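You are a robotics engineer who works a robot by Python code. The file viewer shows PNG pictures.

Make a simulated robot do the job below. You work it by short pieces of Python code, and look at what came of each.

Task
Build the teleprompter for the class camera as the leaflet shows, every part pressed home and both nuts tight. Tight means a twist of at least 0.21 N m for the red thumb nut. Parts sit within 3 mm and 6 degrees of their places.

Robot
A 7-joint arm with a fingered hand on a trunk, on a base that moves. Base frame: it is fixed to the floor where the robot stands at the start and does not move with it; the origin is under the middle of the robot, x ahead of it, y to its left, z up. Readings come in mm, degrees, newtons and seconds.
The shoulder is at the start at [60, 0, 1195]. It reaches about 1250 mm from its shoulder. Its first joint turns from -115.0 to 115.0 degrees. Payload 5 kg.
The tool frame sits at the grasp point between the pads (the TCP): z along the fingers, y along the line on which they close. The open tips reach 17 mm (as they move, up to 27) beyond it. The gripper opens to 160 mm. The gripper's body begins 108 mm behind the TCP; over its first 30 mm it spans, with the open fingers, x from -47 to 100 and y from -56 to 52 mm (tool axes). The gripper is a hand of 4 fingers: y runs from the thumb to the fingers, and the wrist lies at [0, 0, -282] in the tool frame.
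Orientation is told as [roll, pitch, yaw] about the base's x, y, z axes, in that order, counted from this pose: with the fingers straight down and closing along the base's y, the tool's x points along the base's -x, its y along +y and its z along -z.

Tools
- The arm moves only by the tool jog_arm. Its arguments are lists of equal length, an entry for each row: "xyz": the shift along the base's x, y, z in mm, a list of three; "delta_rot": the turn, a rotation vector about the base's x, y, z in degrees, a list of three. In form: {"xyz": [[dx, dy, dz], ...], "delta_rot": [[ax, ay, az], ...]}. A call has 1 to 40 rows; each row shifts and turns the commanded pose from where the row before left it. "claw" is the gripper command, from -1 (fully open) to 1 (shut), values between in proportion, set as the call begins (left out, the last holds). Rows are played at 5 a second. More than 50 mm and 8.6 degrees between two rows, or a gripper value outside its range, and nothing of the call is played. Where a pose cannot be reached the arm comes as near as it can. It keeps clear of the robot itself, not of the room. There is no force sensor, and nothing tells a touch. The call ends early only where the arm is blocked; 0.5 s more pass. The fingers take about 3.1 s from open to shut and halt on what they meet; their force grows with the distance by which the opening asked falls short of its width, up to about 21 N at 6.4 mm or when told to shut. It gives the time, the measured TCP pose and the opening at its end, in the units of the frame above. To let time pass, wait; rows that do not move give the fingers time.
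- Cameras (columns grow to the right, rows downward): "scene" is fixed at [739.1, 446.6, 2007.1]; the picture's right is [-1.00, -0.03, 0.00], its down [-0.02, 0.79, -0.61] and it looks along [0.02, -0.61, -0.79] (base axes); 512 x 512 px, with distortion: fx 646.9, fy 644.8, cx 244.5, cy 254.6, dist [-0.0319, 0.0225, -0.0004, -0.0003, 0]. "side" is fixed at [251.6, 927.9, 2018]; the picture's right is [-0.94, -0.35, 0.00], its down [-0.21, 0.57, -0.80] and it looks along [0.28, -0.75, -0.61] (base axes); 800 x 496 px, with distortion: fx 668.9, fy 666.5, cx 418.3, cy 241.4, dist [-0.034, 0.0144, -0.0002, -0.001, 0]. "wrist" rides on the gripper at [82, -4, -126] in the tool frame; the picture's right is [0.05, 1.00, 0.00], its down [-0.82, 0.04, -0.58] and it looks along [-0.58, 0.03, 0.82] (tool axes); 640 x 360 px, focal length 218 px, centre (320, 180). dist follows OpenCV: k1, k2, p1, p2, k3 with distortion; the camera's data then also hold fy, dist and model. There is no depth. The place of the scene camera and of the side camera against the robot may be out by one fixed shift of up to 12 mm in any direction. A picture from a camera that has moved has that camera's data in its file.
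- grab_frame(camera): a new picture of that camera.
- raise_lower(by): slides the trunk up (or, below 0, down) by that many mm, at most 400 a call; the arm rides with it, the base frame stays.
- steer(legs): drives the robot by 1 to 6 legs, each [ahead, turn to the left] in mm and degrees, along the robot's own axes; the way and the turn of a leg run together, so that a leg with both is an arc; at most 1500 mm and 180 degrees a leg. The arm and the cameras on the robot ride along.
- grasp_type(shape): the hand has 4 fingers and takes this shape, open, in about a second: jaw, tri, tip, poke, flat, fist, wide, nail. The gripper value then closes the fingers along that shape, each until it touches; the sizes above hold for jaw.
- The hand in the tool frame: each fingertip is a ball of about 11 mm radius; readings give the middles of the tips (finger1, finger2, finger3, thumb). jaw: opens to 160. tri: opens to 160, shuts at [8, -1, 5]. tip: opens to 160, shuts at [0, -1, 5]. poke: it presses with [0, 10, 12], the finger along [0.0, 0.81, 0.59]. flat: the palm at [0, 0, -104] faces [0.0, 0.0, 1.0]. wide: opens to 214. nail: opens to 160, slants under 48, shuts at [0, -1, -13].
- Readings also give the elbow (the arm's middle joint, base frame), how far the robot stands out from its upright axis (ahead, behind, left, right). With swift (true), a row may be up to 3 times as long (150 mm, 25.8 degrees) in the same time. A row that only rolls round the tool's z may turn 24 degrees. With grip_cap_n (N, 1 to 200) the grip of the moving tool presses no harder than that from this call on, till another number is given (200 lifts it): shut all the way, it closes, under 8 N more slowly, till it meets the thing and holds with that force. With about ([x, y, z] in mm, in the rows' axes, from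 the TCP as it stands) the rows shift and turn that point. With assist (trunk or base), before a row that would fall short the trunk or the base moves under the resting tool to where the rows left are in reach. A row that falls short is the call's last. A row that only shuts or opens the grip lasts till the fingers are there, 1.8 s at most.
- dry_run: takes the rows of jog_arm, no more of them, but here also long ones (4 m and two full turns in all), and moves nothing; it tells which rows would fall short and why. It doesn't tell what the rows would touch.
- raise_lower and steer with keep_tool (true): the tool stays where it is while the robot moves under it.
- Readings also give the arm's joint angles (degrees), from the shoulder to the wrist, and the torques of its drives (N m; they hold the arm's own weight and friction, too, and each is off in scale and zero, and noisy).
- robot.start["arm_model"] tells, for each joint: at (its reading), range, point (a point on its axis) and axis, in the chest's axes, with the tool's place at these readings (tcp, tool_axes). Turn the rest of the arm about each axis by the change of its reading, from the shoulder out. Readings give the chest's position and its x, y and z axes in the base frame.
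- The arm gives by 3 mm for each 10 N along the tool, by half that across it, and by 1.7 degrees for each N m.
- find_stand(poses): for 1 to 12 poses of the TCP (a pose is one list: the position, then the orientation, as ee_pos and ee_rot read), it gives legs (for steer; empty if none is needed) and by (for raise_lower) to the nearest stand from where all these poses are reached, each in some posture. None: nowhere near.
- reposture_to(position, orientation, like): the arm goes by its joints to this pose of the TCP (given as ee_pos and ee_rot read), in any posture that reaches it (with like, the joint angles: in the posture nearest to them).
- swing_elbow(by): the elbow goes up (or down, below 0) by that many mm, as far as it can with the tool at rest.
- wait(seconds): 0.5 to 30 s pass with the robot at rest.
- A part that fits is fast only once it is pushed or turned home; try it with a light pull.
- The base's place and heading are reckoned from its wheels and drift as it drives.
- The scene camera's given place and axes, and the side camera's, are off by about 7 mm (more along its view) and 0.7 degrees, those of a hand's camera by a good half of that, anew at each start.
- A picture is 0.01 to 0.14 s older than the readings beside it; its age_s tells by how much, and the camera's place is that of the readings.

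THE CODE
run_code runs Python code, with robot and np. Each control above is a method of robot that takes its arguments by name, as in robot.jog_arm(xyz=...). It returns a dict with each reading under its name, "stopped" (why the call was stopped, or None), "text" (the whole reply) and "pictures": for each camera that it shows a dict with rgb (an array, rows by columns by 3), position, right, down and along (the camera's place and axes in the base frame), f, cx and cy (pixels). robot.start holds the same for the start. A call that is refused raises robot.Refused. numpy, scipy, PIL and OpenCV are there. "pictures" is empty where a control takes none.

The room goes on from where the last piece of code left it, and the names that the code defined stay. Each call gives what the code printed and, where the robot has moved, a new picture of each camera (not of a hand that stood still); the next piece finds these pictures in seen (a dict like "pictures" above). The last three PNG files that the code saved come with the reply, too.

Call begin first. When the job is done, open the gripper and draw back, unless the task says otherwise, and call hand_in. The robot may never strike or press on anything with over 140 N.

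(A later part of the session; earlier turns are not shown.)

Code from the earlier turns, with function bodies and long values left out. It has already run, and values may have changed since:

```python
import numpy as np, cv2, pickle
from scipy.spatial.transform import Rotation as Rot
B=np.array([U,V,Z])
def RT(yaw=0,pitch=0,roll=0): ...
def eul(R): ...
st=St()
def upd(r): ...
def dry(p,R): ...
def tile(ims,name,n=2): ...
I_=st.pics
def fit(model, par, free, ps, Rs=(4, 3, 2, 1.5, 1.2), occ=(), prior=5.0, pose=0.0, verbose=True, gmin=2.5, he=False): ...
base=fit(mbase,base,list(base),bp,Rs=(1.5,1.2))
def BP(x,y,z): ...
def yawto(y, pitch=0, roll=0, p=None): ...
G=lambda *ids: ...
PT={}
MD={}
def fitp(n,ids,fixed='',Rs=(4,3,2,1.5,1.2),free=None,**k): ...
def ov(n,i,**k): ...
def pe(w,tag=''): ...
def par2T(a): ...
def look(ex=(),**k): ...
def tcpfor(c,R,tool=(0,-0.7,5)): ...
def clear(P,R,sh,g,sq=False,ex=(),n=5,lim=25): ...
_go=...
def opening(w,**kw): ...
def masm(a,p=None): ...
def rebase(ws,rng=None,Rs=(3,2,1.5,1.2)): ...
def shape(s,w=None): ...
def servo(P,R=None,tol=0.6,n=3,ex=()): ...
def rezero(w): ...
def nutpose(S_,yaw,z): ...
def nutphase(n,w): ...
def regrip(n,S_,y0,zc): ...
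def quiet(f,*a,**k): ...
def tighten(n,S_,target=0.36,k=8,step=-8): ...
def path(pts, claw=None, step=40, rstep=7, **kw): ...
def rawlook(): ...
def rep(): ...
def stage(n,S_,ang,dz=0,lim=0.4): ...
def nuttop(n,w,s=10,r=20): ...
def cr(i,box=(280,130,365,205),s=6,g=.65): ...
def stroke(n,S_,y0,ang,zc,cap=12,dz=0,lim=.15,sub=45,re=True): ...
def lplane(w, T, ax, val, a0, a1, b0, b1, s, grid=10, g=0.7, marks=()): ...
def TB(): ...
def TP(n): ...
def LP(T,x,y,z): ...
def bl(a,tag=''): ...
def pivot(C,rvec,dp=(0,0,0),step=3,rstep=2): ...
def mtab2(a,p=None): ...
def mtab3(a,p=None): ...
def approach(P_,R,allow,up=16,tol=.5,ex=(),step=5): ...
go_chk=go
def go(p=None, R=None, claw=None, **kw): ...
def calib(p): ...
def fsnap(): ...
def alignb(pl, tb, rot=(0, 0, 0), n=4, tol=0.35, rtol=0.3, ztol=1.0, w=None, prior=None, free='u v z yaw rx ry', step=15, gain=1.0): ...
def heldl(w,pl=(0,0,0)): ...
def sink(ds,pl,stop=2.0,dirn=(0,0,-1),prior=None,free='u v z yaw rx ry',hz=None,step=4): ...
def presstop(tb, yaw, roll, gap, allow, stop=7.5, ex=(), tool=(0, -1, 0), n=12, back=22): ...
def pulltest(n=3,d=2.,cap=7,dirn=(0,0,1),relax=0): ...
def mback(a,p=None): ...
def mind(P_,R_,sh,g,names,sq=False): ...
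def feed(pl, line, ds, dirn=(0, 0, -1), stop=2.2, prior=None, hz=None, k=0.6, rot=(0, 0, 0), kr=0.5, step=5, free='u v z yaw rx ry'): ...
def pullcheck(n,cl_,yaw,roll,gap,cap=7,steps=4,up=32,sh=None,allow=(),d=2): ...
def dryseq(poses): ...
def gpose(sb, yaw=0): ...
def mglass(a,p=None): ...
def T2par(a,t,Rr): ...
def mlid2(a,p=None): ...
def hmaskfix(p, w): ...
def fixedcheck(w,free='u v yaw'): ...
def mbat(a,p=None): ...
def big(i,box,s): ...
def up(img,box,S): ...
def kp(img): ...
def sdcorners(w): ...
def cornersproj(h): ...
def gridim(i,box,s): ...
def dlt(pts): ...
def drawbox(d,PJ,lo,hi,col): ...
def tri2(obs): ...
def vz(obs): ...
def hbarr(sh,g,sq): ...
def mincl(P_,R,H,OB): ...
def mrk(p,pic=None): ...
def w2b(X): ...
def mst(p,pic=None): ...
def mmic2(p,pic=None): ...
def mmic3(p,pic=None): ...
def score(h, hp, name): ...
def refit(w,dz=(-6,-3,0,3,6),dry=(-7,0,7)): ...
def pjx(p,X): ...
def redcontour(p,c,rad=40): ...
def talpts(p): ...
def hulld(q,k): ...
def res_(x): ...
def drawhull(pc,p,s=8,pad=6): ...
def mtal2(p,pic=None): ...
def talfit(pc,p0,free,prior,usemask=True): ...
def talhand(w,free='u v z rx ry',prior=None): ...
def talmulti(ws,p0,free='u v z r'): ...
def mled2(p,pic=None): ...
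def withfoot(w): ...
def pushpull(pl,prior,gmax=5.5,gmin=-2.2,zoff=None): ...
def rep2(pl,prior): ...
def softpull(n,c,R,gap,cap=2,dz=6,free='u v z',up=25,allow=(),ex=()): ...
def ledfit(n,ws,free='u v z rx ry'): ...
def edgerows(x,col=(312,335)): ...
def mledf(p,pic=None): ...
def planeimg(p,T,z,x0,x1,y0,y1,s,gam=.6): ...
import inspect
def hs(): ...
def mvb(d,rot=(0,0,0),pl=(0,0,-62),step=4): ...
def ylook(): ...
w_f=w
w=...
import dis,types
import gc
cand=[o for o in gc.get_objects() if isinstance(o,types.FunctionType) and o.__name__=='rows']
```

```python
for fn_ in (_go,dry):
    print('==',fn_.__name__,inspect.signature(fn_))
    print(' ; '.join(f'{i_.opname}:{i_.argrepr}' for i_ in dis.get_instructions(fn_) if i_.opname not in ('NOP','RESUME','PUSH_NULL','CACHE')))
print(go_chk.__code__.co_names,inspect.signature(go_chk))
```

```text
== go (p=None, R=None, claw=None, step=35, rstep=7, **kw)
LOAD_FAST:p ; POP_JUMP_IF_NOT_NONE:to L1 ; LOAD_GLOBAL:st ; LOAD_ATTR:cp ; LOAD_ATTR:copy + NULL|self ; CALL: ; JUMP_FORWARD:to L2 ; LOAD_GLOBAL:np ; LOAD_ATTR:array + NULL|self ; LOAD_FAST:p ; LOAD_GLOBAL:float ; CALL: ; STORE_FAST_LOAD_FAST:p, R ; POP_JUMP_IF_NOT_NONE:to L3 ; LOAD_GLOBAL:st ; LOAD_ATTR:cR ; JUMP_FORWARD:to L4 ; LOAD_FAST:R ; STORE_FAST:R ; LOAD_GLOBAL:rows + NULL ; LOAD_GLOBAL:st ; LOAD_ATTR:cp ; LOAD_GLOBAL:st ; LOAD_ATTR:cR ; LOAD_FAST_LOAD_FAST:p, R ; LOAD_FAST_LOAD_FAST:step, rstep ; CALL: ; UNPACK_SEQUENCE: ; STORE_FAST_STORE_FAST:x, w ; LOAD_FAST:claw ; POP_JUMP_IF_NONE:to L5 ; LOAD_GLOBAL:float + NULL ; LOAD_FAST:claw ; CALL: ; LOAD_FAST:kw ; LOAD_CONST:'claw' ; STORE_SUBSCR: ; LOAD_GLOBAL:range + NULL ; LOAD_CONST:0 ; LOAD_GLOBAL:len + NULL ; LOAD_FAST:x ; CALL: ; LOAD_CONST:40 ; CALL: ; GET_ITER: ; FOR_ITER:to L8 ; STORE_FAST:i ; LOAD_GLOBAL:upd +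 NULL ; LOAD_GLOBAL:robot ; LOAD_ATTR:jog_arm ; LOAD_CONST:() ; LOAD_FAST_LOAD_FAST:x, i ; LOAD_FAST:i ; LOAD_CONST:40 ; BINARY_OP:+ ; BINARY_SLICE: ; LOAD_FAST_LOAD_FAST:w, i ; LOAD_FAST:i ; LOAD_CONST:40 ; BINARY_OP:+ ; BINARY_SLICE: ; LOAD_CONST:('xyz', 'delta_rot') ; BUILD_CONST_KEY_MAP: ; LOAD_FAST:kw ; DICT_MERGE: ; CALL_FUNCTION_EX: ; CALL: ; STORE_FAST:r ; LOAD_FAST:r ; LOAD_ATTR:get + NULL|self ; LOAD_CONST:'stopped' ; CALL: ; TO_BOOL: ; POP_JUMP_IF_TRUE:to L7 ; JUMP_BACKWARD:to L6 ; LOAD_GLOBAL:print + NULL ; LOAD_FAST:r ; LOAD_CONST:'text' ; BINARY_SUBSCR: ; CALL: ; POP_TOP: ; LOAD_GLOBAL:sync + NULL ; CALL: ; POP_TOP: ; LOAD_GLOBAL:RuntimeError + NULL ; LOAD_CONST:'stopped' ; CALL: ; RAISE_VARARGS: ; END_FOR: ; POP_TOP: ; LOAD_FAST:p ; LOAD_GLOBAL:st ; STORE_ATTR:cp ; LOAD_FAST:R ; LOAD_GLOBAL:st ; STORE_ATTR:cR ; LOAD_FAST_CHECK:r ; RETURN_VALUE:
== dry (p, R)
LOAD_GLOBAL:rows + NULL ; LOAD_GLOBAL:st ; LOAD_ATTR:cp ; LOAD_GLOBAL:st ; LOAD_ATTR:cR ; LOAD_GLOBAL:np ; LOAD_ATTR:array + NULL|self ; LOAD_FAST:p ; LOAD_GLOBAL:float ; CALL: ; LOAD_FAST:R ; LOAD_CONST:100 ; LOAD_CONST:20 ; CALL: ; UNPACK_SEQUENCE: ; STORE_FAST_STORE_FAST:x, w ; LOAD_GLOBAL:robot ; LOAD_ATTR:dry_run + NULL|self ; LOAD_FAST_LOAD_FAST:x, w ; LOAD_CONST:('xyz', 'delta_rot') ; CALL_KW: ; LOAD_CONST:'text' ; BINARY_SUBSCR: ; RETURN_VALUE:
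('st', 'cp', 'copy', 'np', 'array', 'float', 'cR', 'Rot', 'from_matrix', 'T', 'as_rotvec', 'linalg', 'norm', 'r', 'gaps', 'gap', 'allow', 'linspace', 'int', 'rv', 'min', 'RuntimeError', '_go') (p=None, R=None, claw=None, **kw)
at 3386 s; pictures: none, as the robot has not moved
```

```python
def rows(pa,Ra,pb,Rb,step,rstep):
    d_=np.array(pb,float)-np.array(pa,float); r_=Rot.from_matrix(Rb@Ra.T).as_rotvec(degrees=True)
    n_=max(1,int(np.ceil(max(np.linalg.norm(d_)/step,np.linalg.norm(r_)/rstep))))
    return [list(B.T@d_/n_) for _ in range(n_)],[list(B.T@r_/n_) for _ in range(n_)]
print(dry(BP(0,45,290),RT(base['yaw']-90,0,4.5)))
print(dryseq([(BP(0,45,290),RT(base['yaw']-90,0,4.5))])['text'])
used=set()
def gl(co):
    for i_ in dis.get_instructions(co):
        if i_.opname=='LOAD_GLOBAL': used.add(i_.argval)
    for c_ in co.co_consts:
        if isinstance(c_,types.CodeType): gl(c_)
for k_,v_ in list(globals().items()):
    if isinstance(v_,types.FunctionType) and v_.__globals__ is globals(): gl(v_.__code__)
mine=['it','l','c','P','g','tips','r','p','m','R','S','a','b','e','par','fy','fl','hp','yy','xx','p1','p2','x','f','n','nm','tb','y','ids','sl','OB','OB2','display','s','w','ws','wc','h0','tL','Tb','S_','P_','al','pit','camt','d','dz','roll','gap','yaw','sh','sc','Rl','a0','occ_','cand','used','gl']
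print([k_ for k_ in mine if k_ in used])
```

```text
every row is in reach
fingertips at the last pose, as now bent (base frame): [[1081.0, -16.0, 1109.0], [967.0, -9.0, 1080.0], [1062.0, -73.0, 1109.0], [941.0, 0.0, 1080.0]]
every row is in reach
fingertips at the last pose, as now bent (base frame): [[1081.0, -16.0, 1109.0], [967.0, -9.0, 1080.0], [1062.0, -73.0, 1109.0], [941.0, 0.0, 1080.0]]
every row is in reach
fingertips at the last pose, as now bent (base frame): [[1081.0, -16.0, 1109.0], [967.0, -9.0, 1080.0], [1062.0, -73.0, 1109.0], [941.0, 0.0, 1080.0]]
['hp', 'sl', 'P_', 'sc', 'used', 'gl']
at 3386 s; pictures: scene, wrist, side
```

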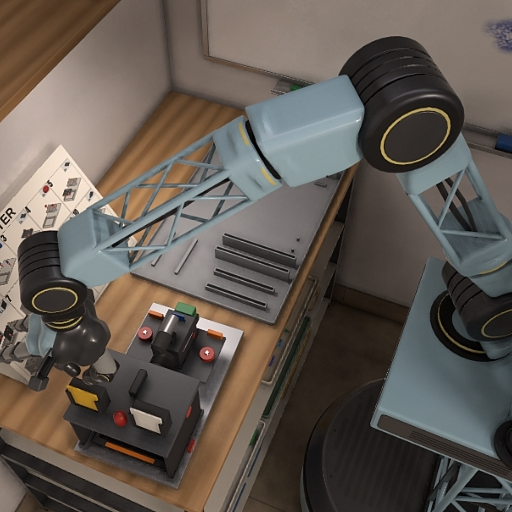

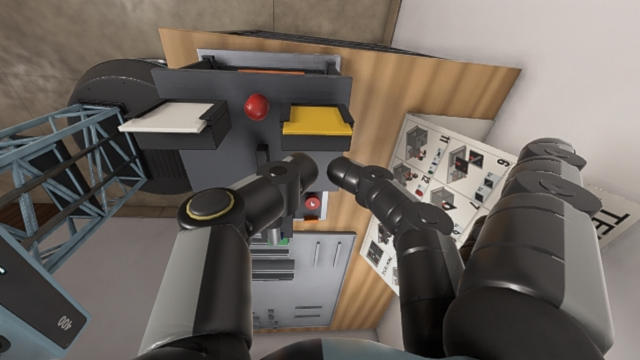

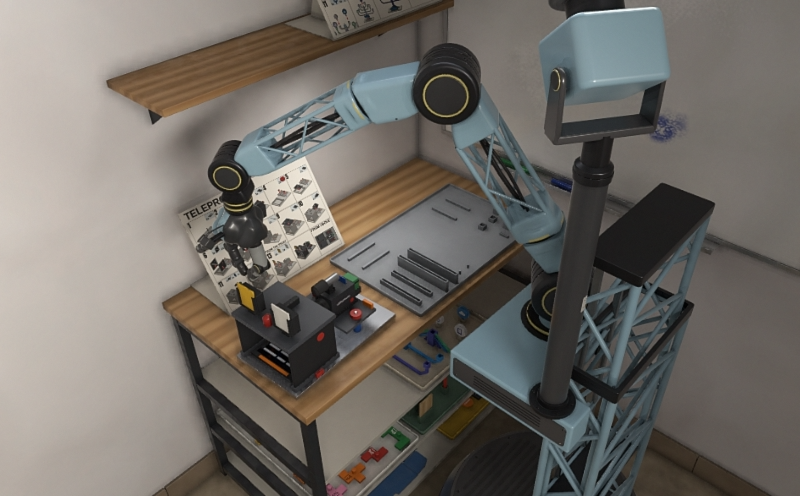

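```python
def users(nm_):
    out_=[]
    for k_,v_ in list(globals().items()):
        if isinstance(v_,types.FunctionType) and v_.__globals__ is globals():
            used.clear(); gl(v_.__code__)
            if nm_ in used: out_.append(k_)
    return out_
print('hp',users('hp'),'sc',users('sc'),'P_',users('P_'))
st.allow=set()
go(BP(0,45,290),step=25)
yawto(base['yaw'],0,4.5,BP(0,45,290))
opening(3,grip_cap_n=200)
w=look(); pe(w); st.cp=w['P'].copy()
go(BP(0,46,235),step=12); w=look(); pe(w); print(w2b(w['P']).round(1))
```

```text
hp ['cornersproj'] sc ['xyL'] P_ ['ylook']
 1664 P [ 886.27  353.35 1084.94] ypr [ 3.17 -0.5   4.17] P-cp [-0.05 -0.76  0.4 ] read-P [ 0.19 -0.48  0.36] gap 0.0
 1665 P [ 886.46  353.78 1028.74] ypr [ 3.2  -0.5   4.19] P-cp [ 0.2  -1.34 -0.8 ] read-P [ 0.93 -0.53  0.86] gap 0.0
[  0.1  44.7 234.2]
at 3397 s; pictures: scene, wrist, side
```

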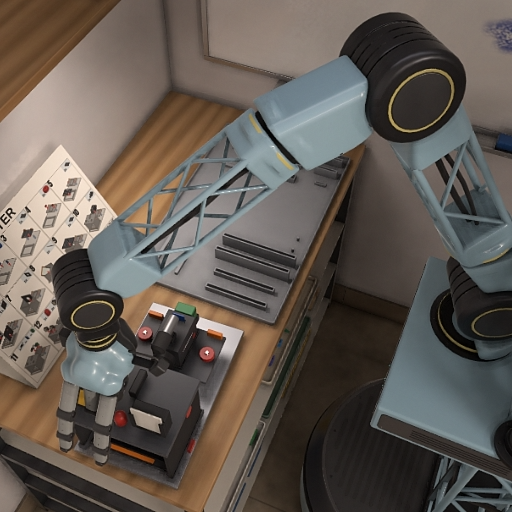

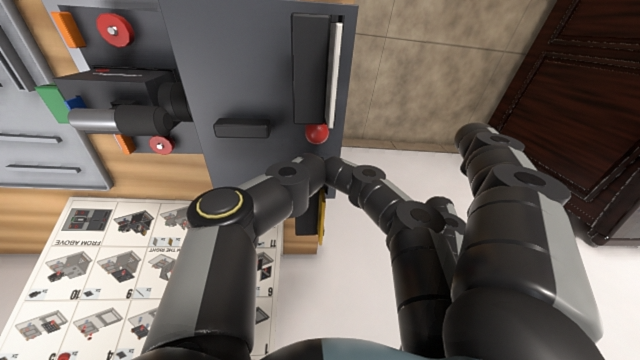

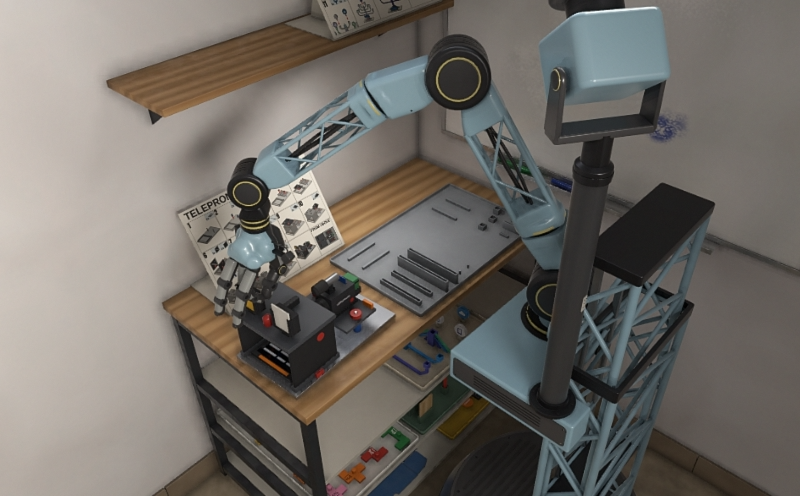

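```python
R=RT(base['yaw'],0,4.5); P_=tcpfor(BP(0,45.2,168.8+19.3),R,(0,-1.3,0)); clear(P_,R,'tip',0,sq=True,ex=['tally'])
st.allow={'tally'}
w=presstop((0,45.2,168.8),0,4.5,3,{'tally'},stop=4.5,ex=['tally'],tool=(0,-1.3,0),n=8,back=30)
print(w2b(w['P']).round(1))
cr(w,(250,80,400,220),5).save('a.png')
```

```text
clear: led1/thumb-1 12.6, led2/thumb-1 14.3, yel/f2-tip 19.6, lid/thumb-tip 20.1, white/f2-tip 22.3
  servo 1666 [  0.37   0.46 -14.44] [0.3  0.55 0.23]
  servo 1667 [-0.34 -1.02 -1.01] [ 0.03 -0.14 -0.33]
  servo 1668 [-0.83  0.47 -0.28] [ 0.07 -0.26  0.3 ]
1670 P [886.9  354.52 984.64] give 0.2 tips [0.4 7.4 5.4] [-0.1 -9.1  2.8] tq [-33.33 -14.04]
1671 P [886.86 354.79 983.2 ] give 0.5 tips [0.4 7.4 5.4] [-0.1 -9.1  2.8] tq [-32.83 -13.5 ]
1672 P [885.72 354.5  981.4 ] give 0.4 tips [0.4 7.4 5.4] [-0.1 -9.1  2.8] tq [-32.84 -14.45]
1673 P [886.49 354.94 980.56] give 1.3 tips [-0.1  8.2  5.8] [-0.4 -9.8  3.2] tq [-31.63 -13.38]
1674 P [886.54 354.8  979.76] give 2.2 tips [-0.1  8.2  5.8] [-0.4 -9.8  3.2] tq [-29.78 -12.37]
1675 P [885.94 354.44 979.58] give 3.7 tips [-0.1  8.2  5.8] [-0.4 -9.8  3.2] tq [-28.98 -11.04]
1676 P [886.05 354.21 979.13] give 4.9 tips [0.8 9.8 5.6] [ 0.  -8.6  3.4] tq [-26.22  -9.68]
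[ -0.3  45.1 184.6]
at 3413 s; pictures: scene, wrist, side, a.png
```

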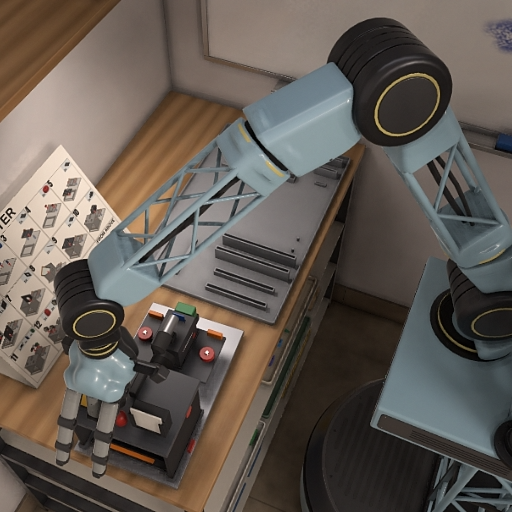

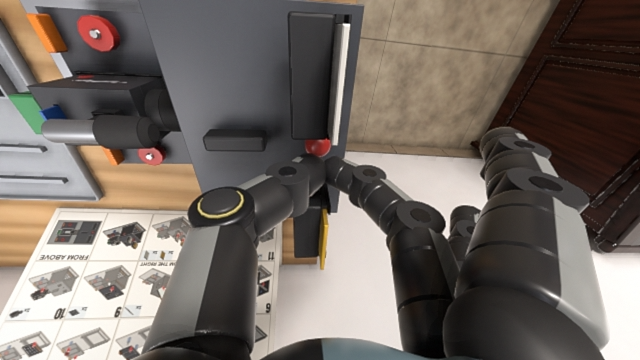

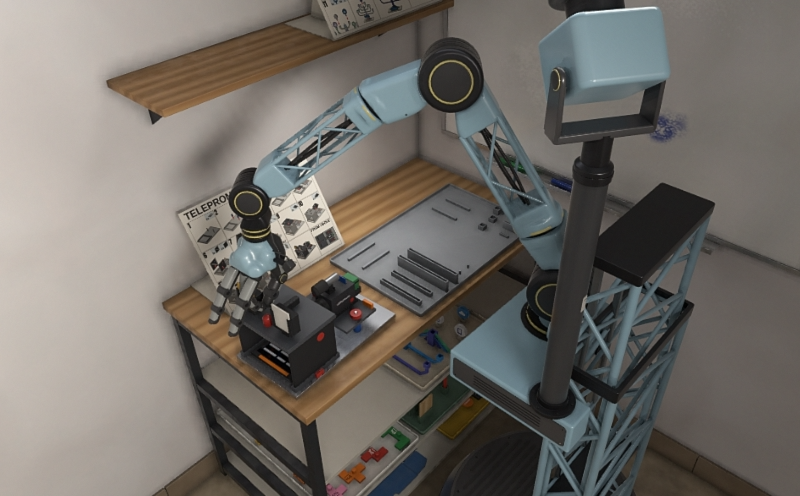

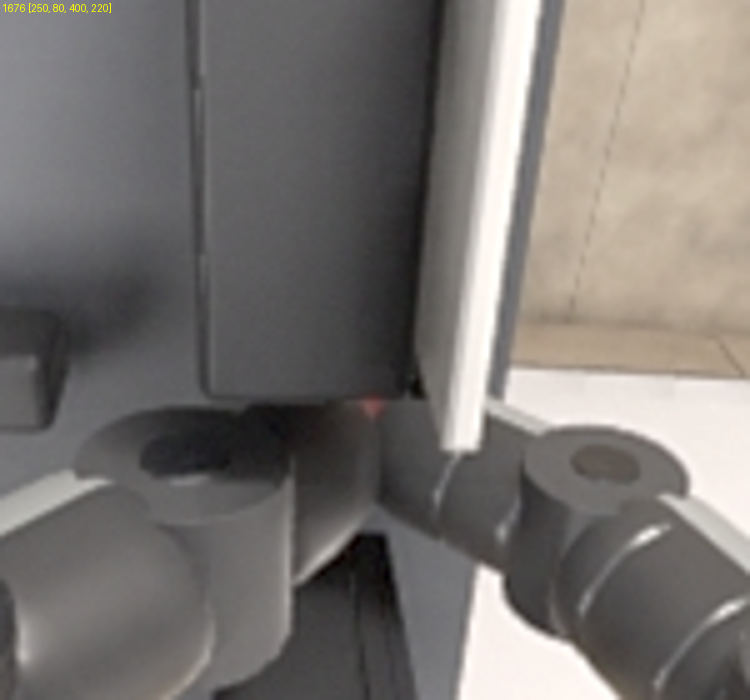

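```python
st.allow={'tally'}
go(BP(0,45.5,275),step=12); st.allow=set()
go(BP(0,-150,275),step=25)
yawto(base['yaw']-90,0,4.5,BP(0,-154,230))
R=RT(base['yaw']-90,0,4.5); P_=tcpfor(BP(0.4,-154.5,147+19.3),R,(0,-1.3,0)); clear(P_,R,'tip',0,sq=True)
w=look(); pe(w); st.cp=w['P'].copy(); w_m0=w
fitp('mic',[w['id']],free='u v'.split(),Rs=(3,2,1.5,1.2),prior=dict(u=1,v=1)); print(w2b(TP('mic')[0]).round(1))
ov('mic',w,size=700,pad=30).save('a.png')
```

```text
clear: mic/thumb-tip 3.2
 1677 P [ 897.94  153.62 1024.4 ] ypr [-86.63  -0.39   4.13] P-cp [-0.49 -1.87 -0.13] read-P [0.23 0.24 0.7 ] gap 0.0
mic fit n=74 med|e|=0.20 in=0.69: u 898.70(0.13), v 159.87(0.16)
[   0.5 -149.6  138.4]
at 3421 s; pictures: scene, wrist, side, a.png
```

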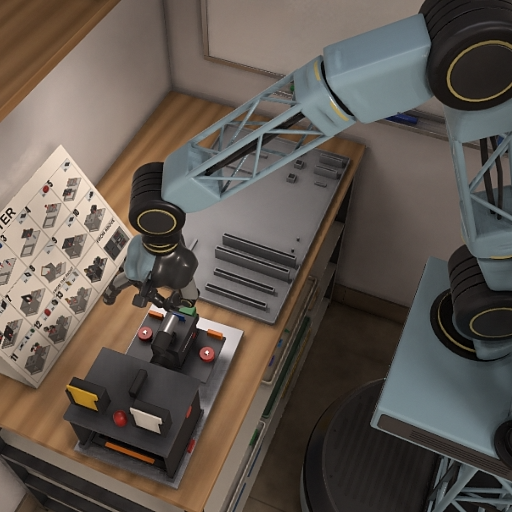

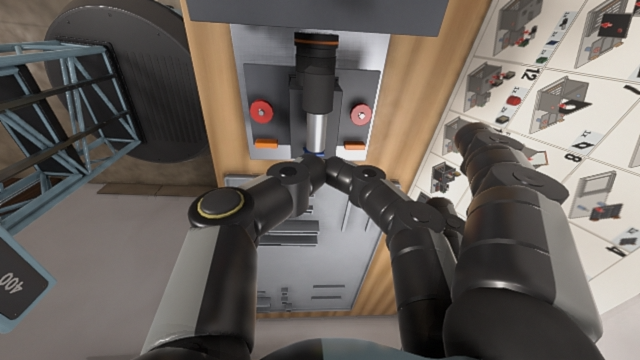

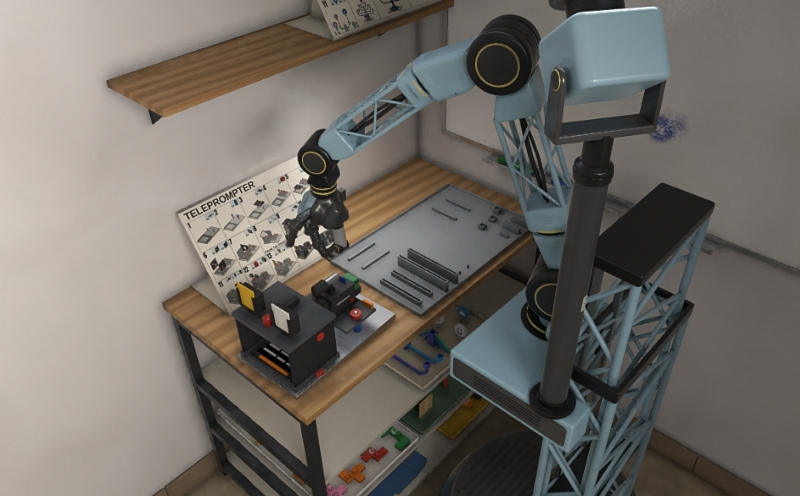

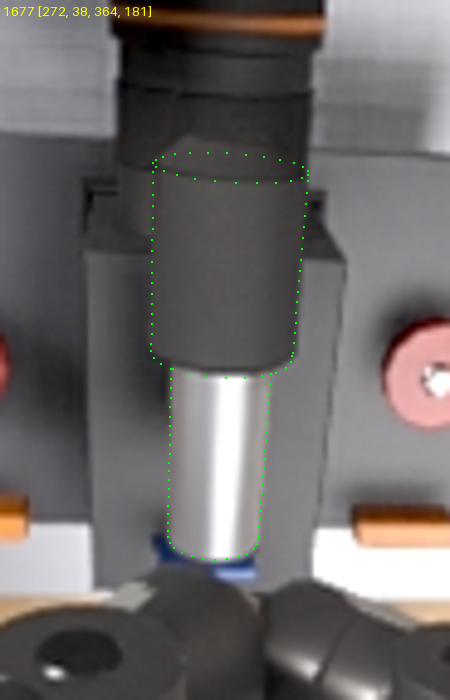

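```python
st.allow={'mic'}
w=presstop((0.5,-154.0,146.5),-90,4.5,3,{'mic'},stop=4.5,ex=['mic'],tool=(0,-1.0,0),n=9,back=35)
print(w2b(w['P']).round(1))
w=look(); fitp('mic',[w['id'],w_m0['id']],free='u v z'.split(),Rs=(3,2,1.5,1.2),prior=dict(u=1,v=1,z=1)); print(w2b(TP('mic')[0]).round(1))
ov('mic',w,size=700,pad=30).save('a.png')
```

```text
servo 1678 [  0.36   0.37 -14.97] [ 0.34 -0.4   0.1 ]
  servo 1679 [-0.29 -0.53  0.32] [ 0.12 -0.05  0.08]
  servo 1680 [0.21 0.39 0.25] [ 0.16 -0.01  0.12]
1682 P [900.01 155.62 962.41] give 0.5 tips [-0.3  7.5  6. ] [-0.2 -8.9  3.4] tq [-27.8  -12.53]
1683 P [900.16 155.85 960.95] give 0.8 tips [-0.3  7.5  6. ] [-0.2 -8.9  3.4] tq [-28.19 -12.76]
1684 P [900.21 156.1  959.67] give 1.2 tips [-0.3  7.5  6. ] [-0.2 -8.9  3.4] tq [-28.31 -12.76]
1685 P [900.23 156.25 958.15] give 1.4 tips [0.  9.  5.1] [ 0.3 -9.5  3.7] tq [-27.22 -11.41]
1686 P [899.87 156.33 957.31] give 2.2 tips [0.  9.  5.1] [-0.3 -9.4  4.2] tq [-25.88 -12.04]
1687 P [899.42 156.34 956.78] give 3.4 tips [0.  9.  5.1] [ 0.6 -9.1  3.1] tq [-24.69 -11.27]
1688 P [899.57 156.29 956.49] give 4.8 tips [0.  9.  5.1] [ 0.6 -9.7  3.3] tq [-23.25 -11.03]
[   1.2 -153.3  162. ]
mic fit n=139 med|e|=0.33 in=0.57: u 898.66(0.12), v 160.58(0.26), z 932.90(0.68)
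[   0.5 -148.9  138.4]
at 3438 s; pictures: scene, wrist, side, a.png
```

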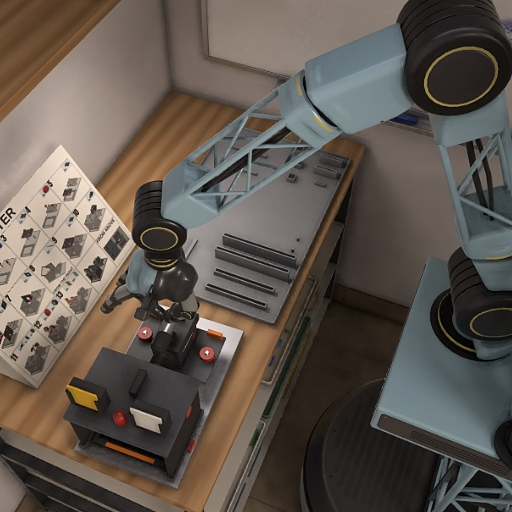

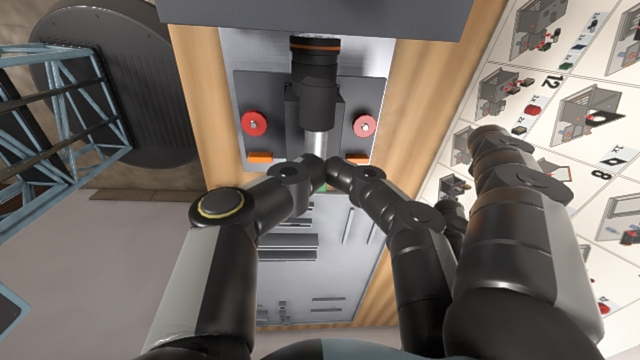

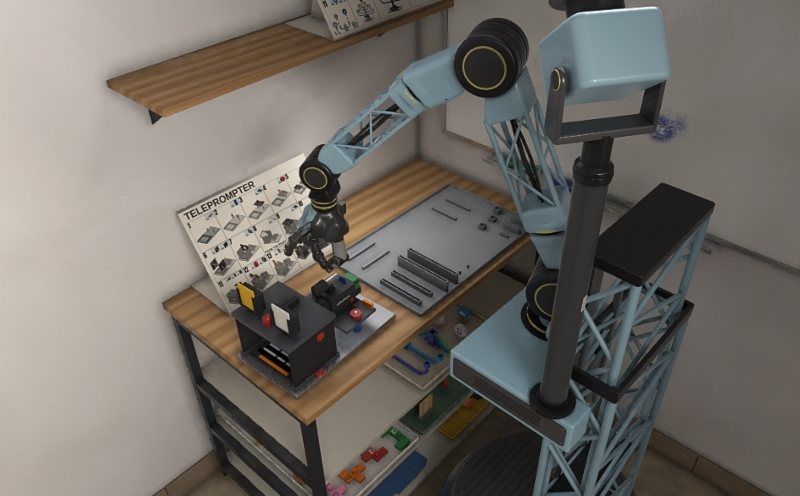

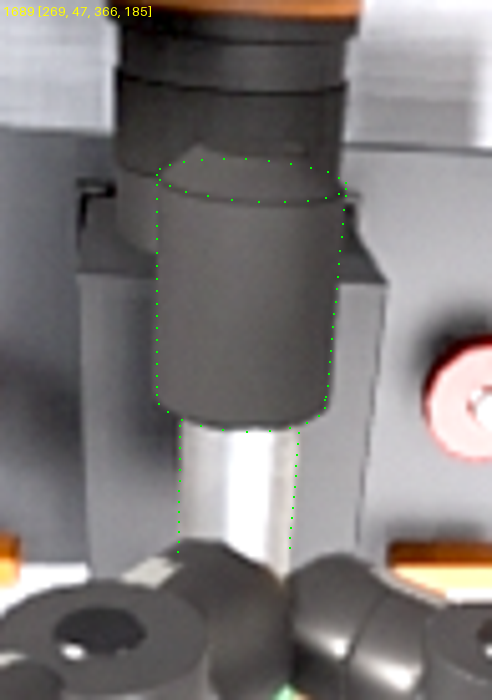

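```python
st.allow=set()
go(BP(0,-154,300),step=25)
def inview(p_,X_):
    d_=X_-p_['position']; z_=d_@p_['along']
    if z_<50: return None
    u_=p_['cx']+p_['f']*(d_@p_['right'])/z_; v_=p_['cy']+p_['f']*(d_@p_['down'])/z_
    if not(40<u_<600 and 30<v_<330): return None
    if v_>120 and 130<u_<620: return None
    return z_,u_,v_
outs=[]
for X_ in (np.array([1150.,190,825]),np.array([1150.,110,825]),np.array([1150.,280,825])):
    cs_=[]
    for p_ in I_:
        if p_.get('cam')!='wrist': continue
        q_=inview(p_,X_)
        if q_ and ((X_-p_['position'])/np.linalg.norm(X_-p_['position']))@np.array([.9,0,-.43])>.75: cs_.append((np.linalg.norm(X_-p_['position']),p_['id'],q_))
    cs_.sort(); print([(round(c_[0]),c_[1]) for c_ in cs_[:5]])
    if cs_: outs.append(cs_[0][1])
from PIL import Image
tile([Image.fromarray(G(i_)[0]['rgb']).rotate(180).resize((960,540),Image.LANCZOS) for i_ in dict.fromkeys(outs)],'a.png',2)
```

```text
[(185, 8), (201, 9), (203, 7), (240, 283), (250, 269)]
[(183, 9), (200, 8), (201, 10), (245, 7), (297, 5)]
[(188, 7), (207, 8), (309, 6), (325, 31), (350, 5)]
at 3440 s; pictures: scene, wrist, side, a.png
```

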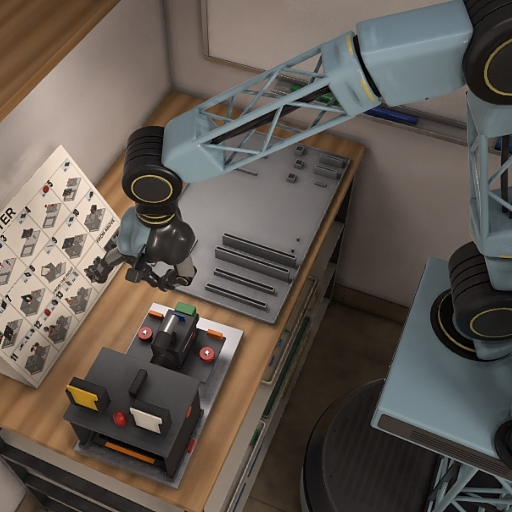

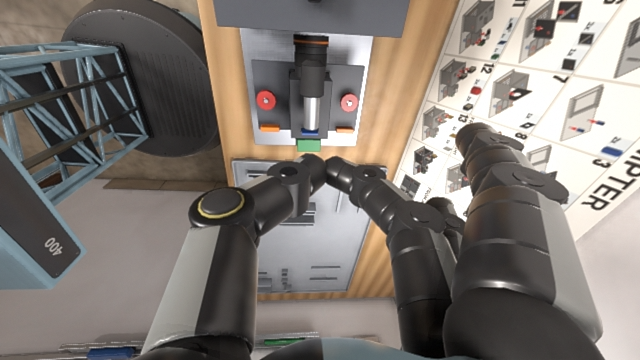

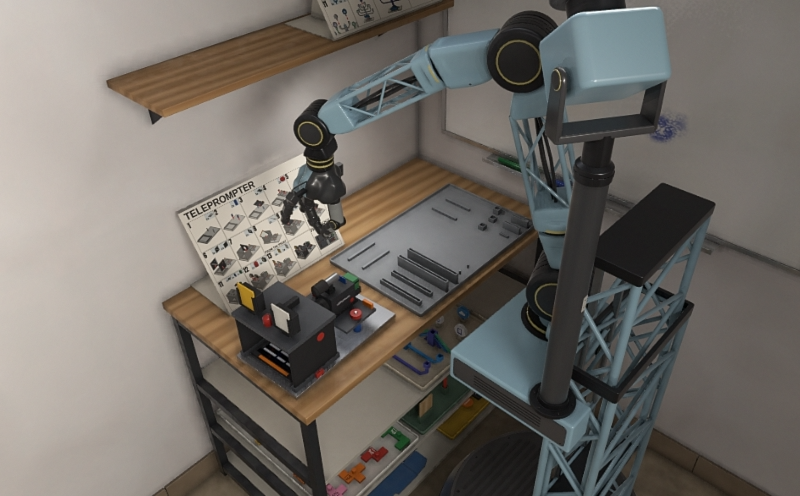

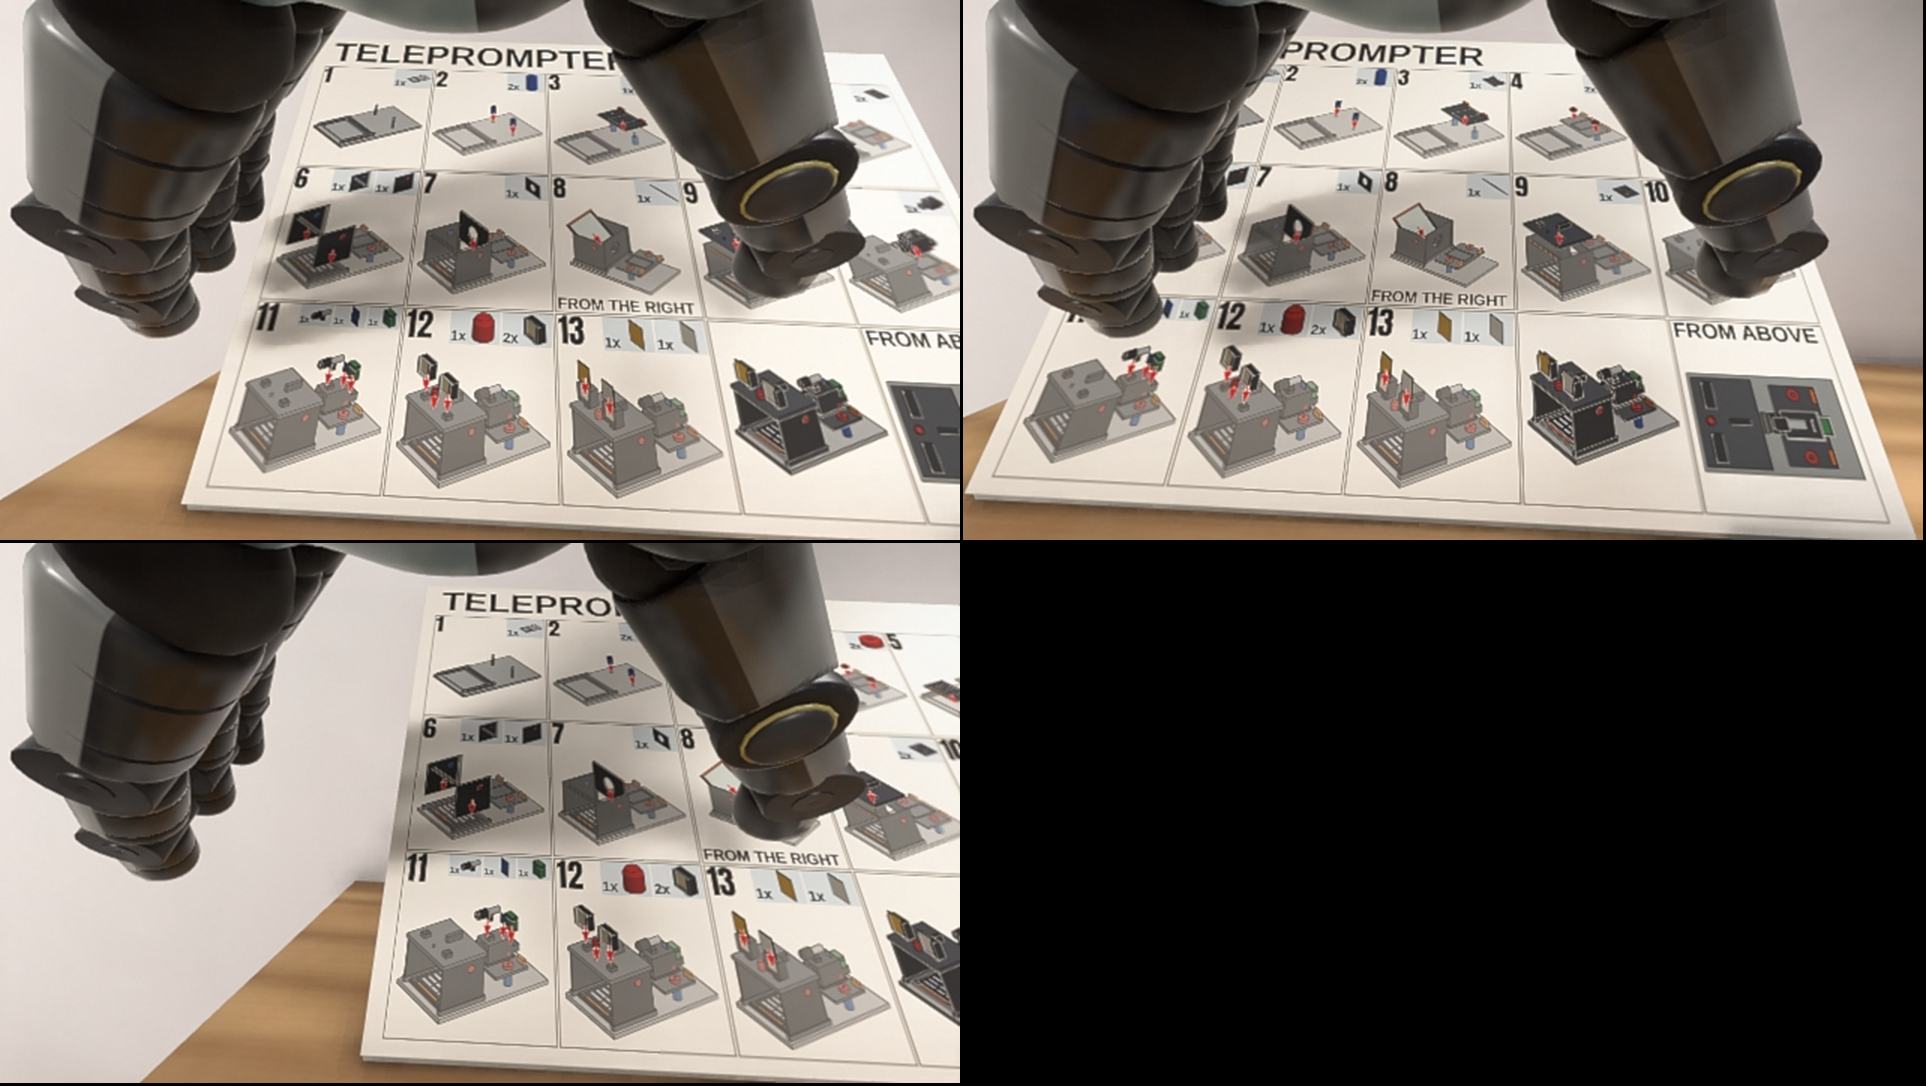

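```python
opening(5,grip_cap_n=200)
go(BP(0,105,300),step=25); R=RT(base['yaw']-90,-40,0)
go(BP(0,105,300),R); go(BP(0,105,238),R,step=15)
w=look(['white','yel','tally']); pe(w); w_f2=w
go(BP(0,105,300),step=15); go(BP(0,60,340),RT(base['yaw']-90,0,0)); go(BP(0,-150,380),RT(base['yaw']-90,15,0),step=30)
w_top=look(); pe(w_top)
tile([cr(w_f,(210,65,430,185),4.2),cr(w_f2,(210,65,430,185),4.2)],'a.png',2)
for n_ in ('led1','led2'): fitp(n_,[w_f2['id'],w_top['id']],free='u v z rx ry'.split(),Rs=(3,2,1.5,1.2),prior=dict(u=1,v=1,z=1,rx=1,ry=1)); print(n_,w2b(TP(n_)[0]).round(1))
for ww in (w_f,w_f2):
    t_=fit(MD['tally'],PT['tally'],['u','v','z'],[ww],Rs=(3,2,1.5,1.2),prior=dict(u=1,v=.3,z=2),verbose=False); print('tally',w2b(par2T(t_)[0]).round(1))
```

```text
1690 P [ 882.9   413.8  1032.99] ypr [-86.67 -40.58  -0.4 ] P-cp [ 0.22 -0.21  0.45] read-P [-1.34  0.08 -1.19] gap 5.0
 1691 P [ 899.48  159.53 1175.  ] ypr [-86.61  14.69  -0.49] P-cp [1.3  0.06 0.46] read-P [-1.02  0.27  0.3 ] gap 5.0
led1 fit n=136 med|e|=0.18 in=0.74: u 944.41(0.23), v 348.32(0.51), z 1005.25(0.25), rx -0.82(0.66), ry -0.32(0.35)
led1 [ 57.6  35.7 210.7]
led2 fit n=131 med|e|=0.24 in=0.69: u 828.63(0.21), v 340.93(0.57), z 1005.20(0.30), rx 0.91(0.71), ry 0.08(0.33)
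led2 [-58.4  35.3 210.7]
tally [ -1.1  45.2 144.3]
tally [ -0.8  45.2 143.9]
at 3453 s; pictures: scene, wrist, side, a.png
```

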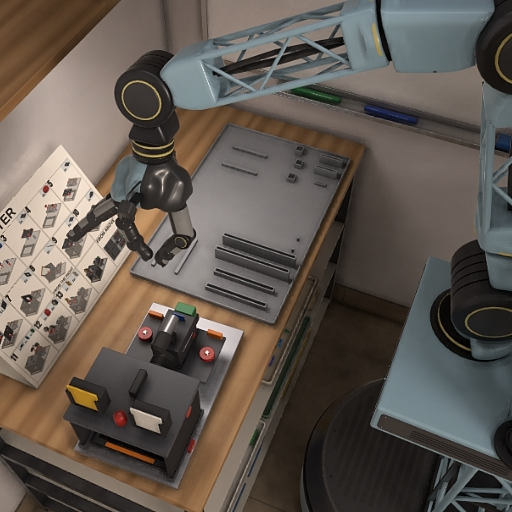

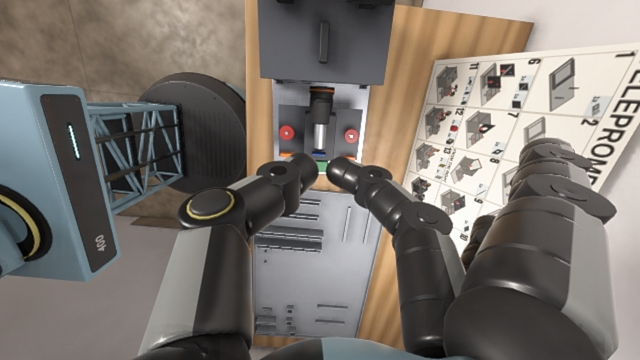

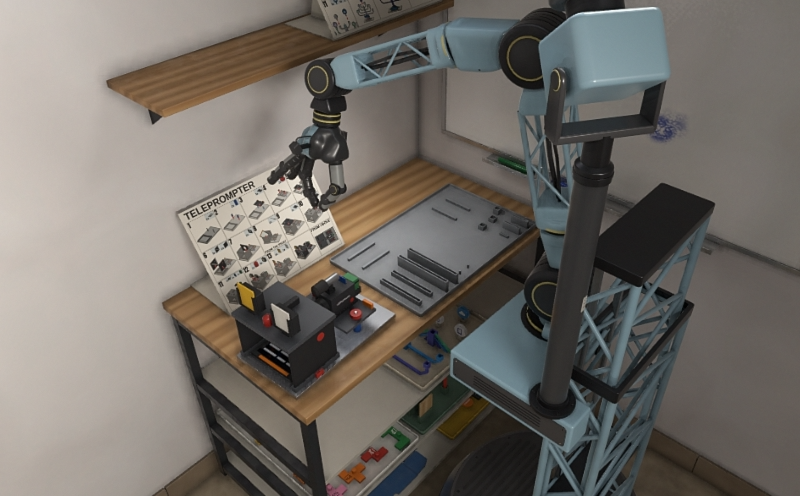

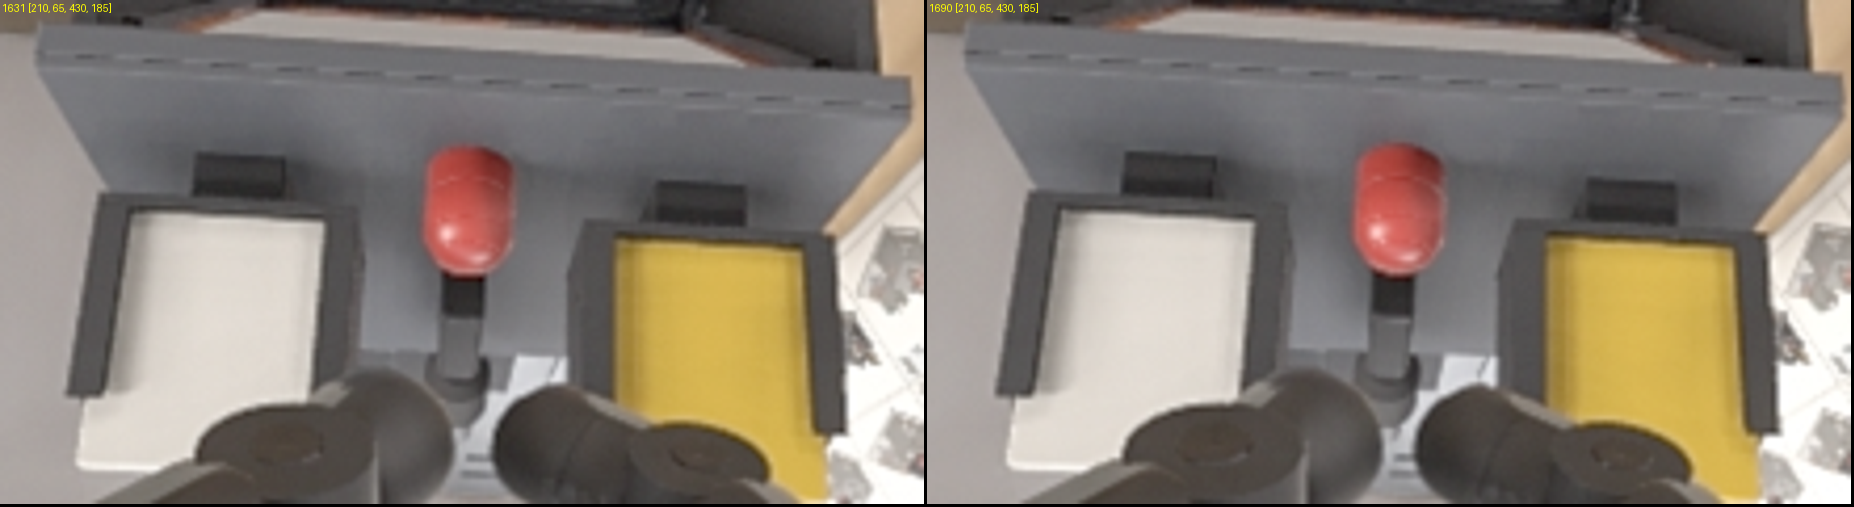

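```python
go([800,-120,1180],RT(base['yaw']-90,0,0),step=30)
yawto(-30,0,0,[760,-200,1180])
upd(robot.grasp_type(shape='jaw')); upd(robot.jog_arm(xyz=[[0,0,0]]*3,delta_rot=[[0,0,0]]*3,claw=-1)); r_=upd(robot.wait(seconds=3))
print(r_['finger_gap'],r_['ee_pos'])
scn,sde=fsnap()
tile([cr(sde,(200,250,420,410),4.5),cr(scn,(50,290,260,500),3.6)],'a.png',2)
```

```text
159.8 [628.2, -468.8, 1179.8]
at 3462 s; pictures: scene, wrist, side, a.png
```

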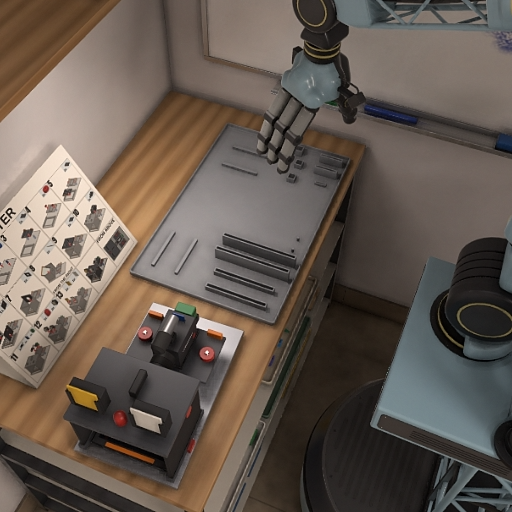

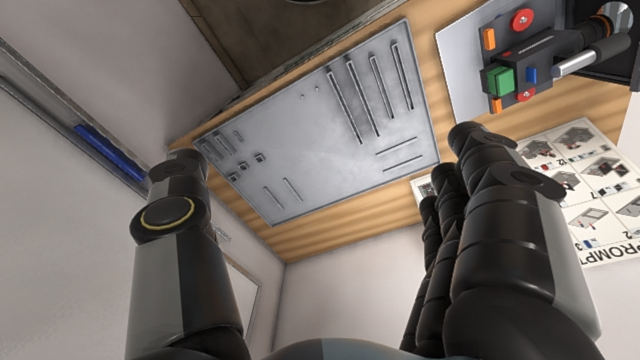

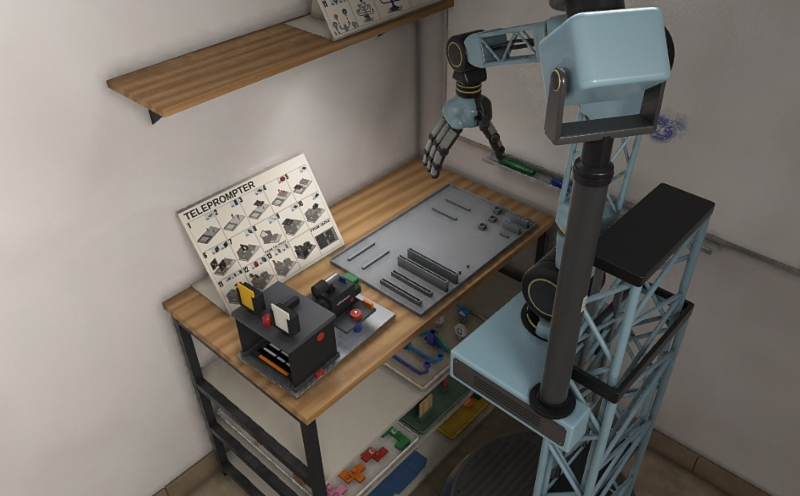

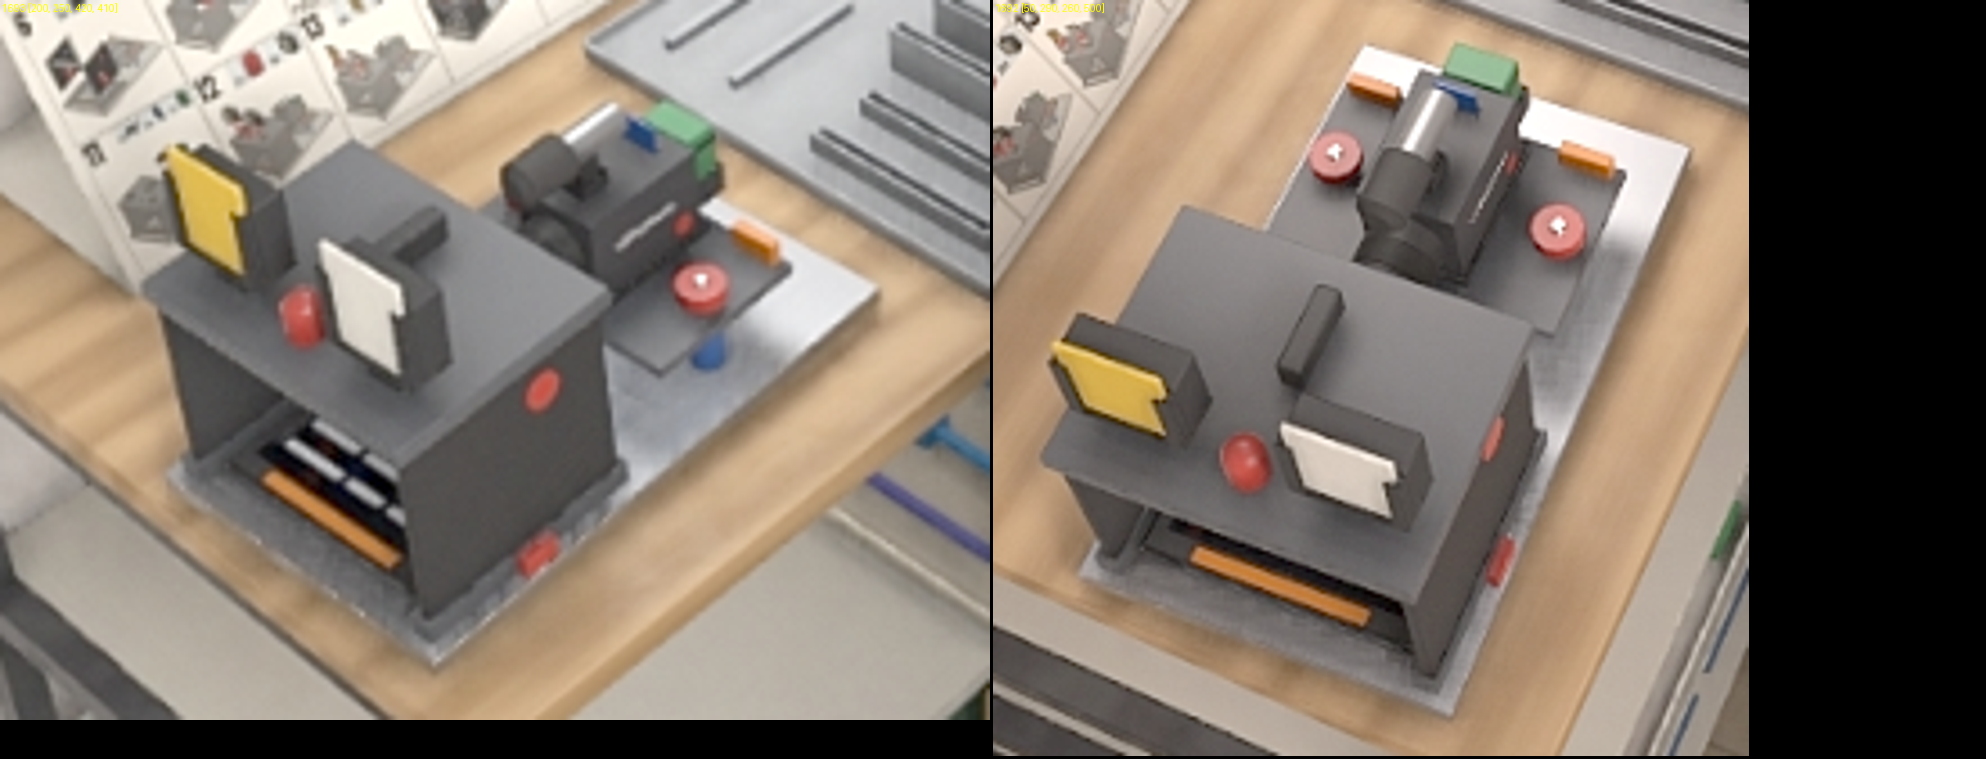

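Request:
hand_in()

```text
Handed in.
```

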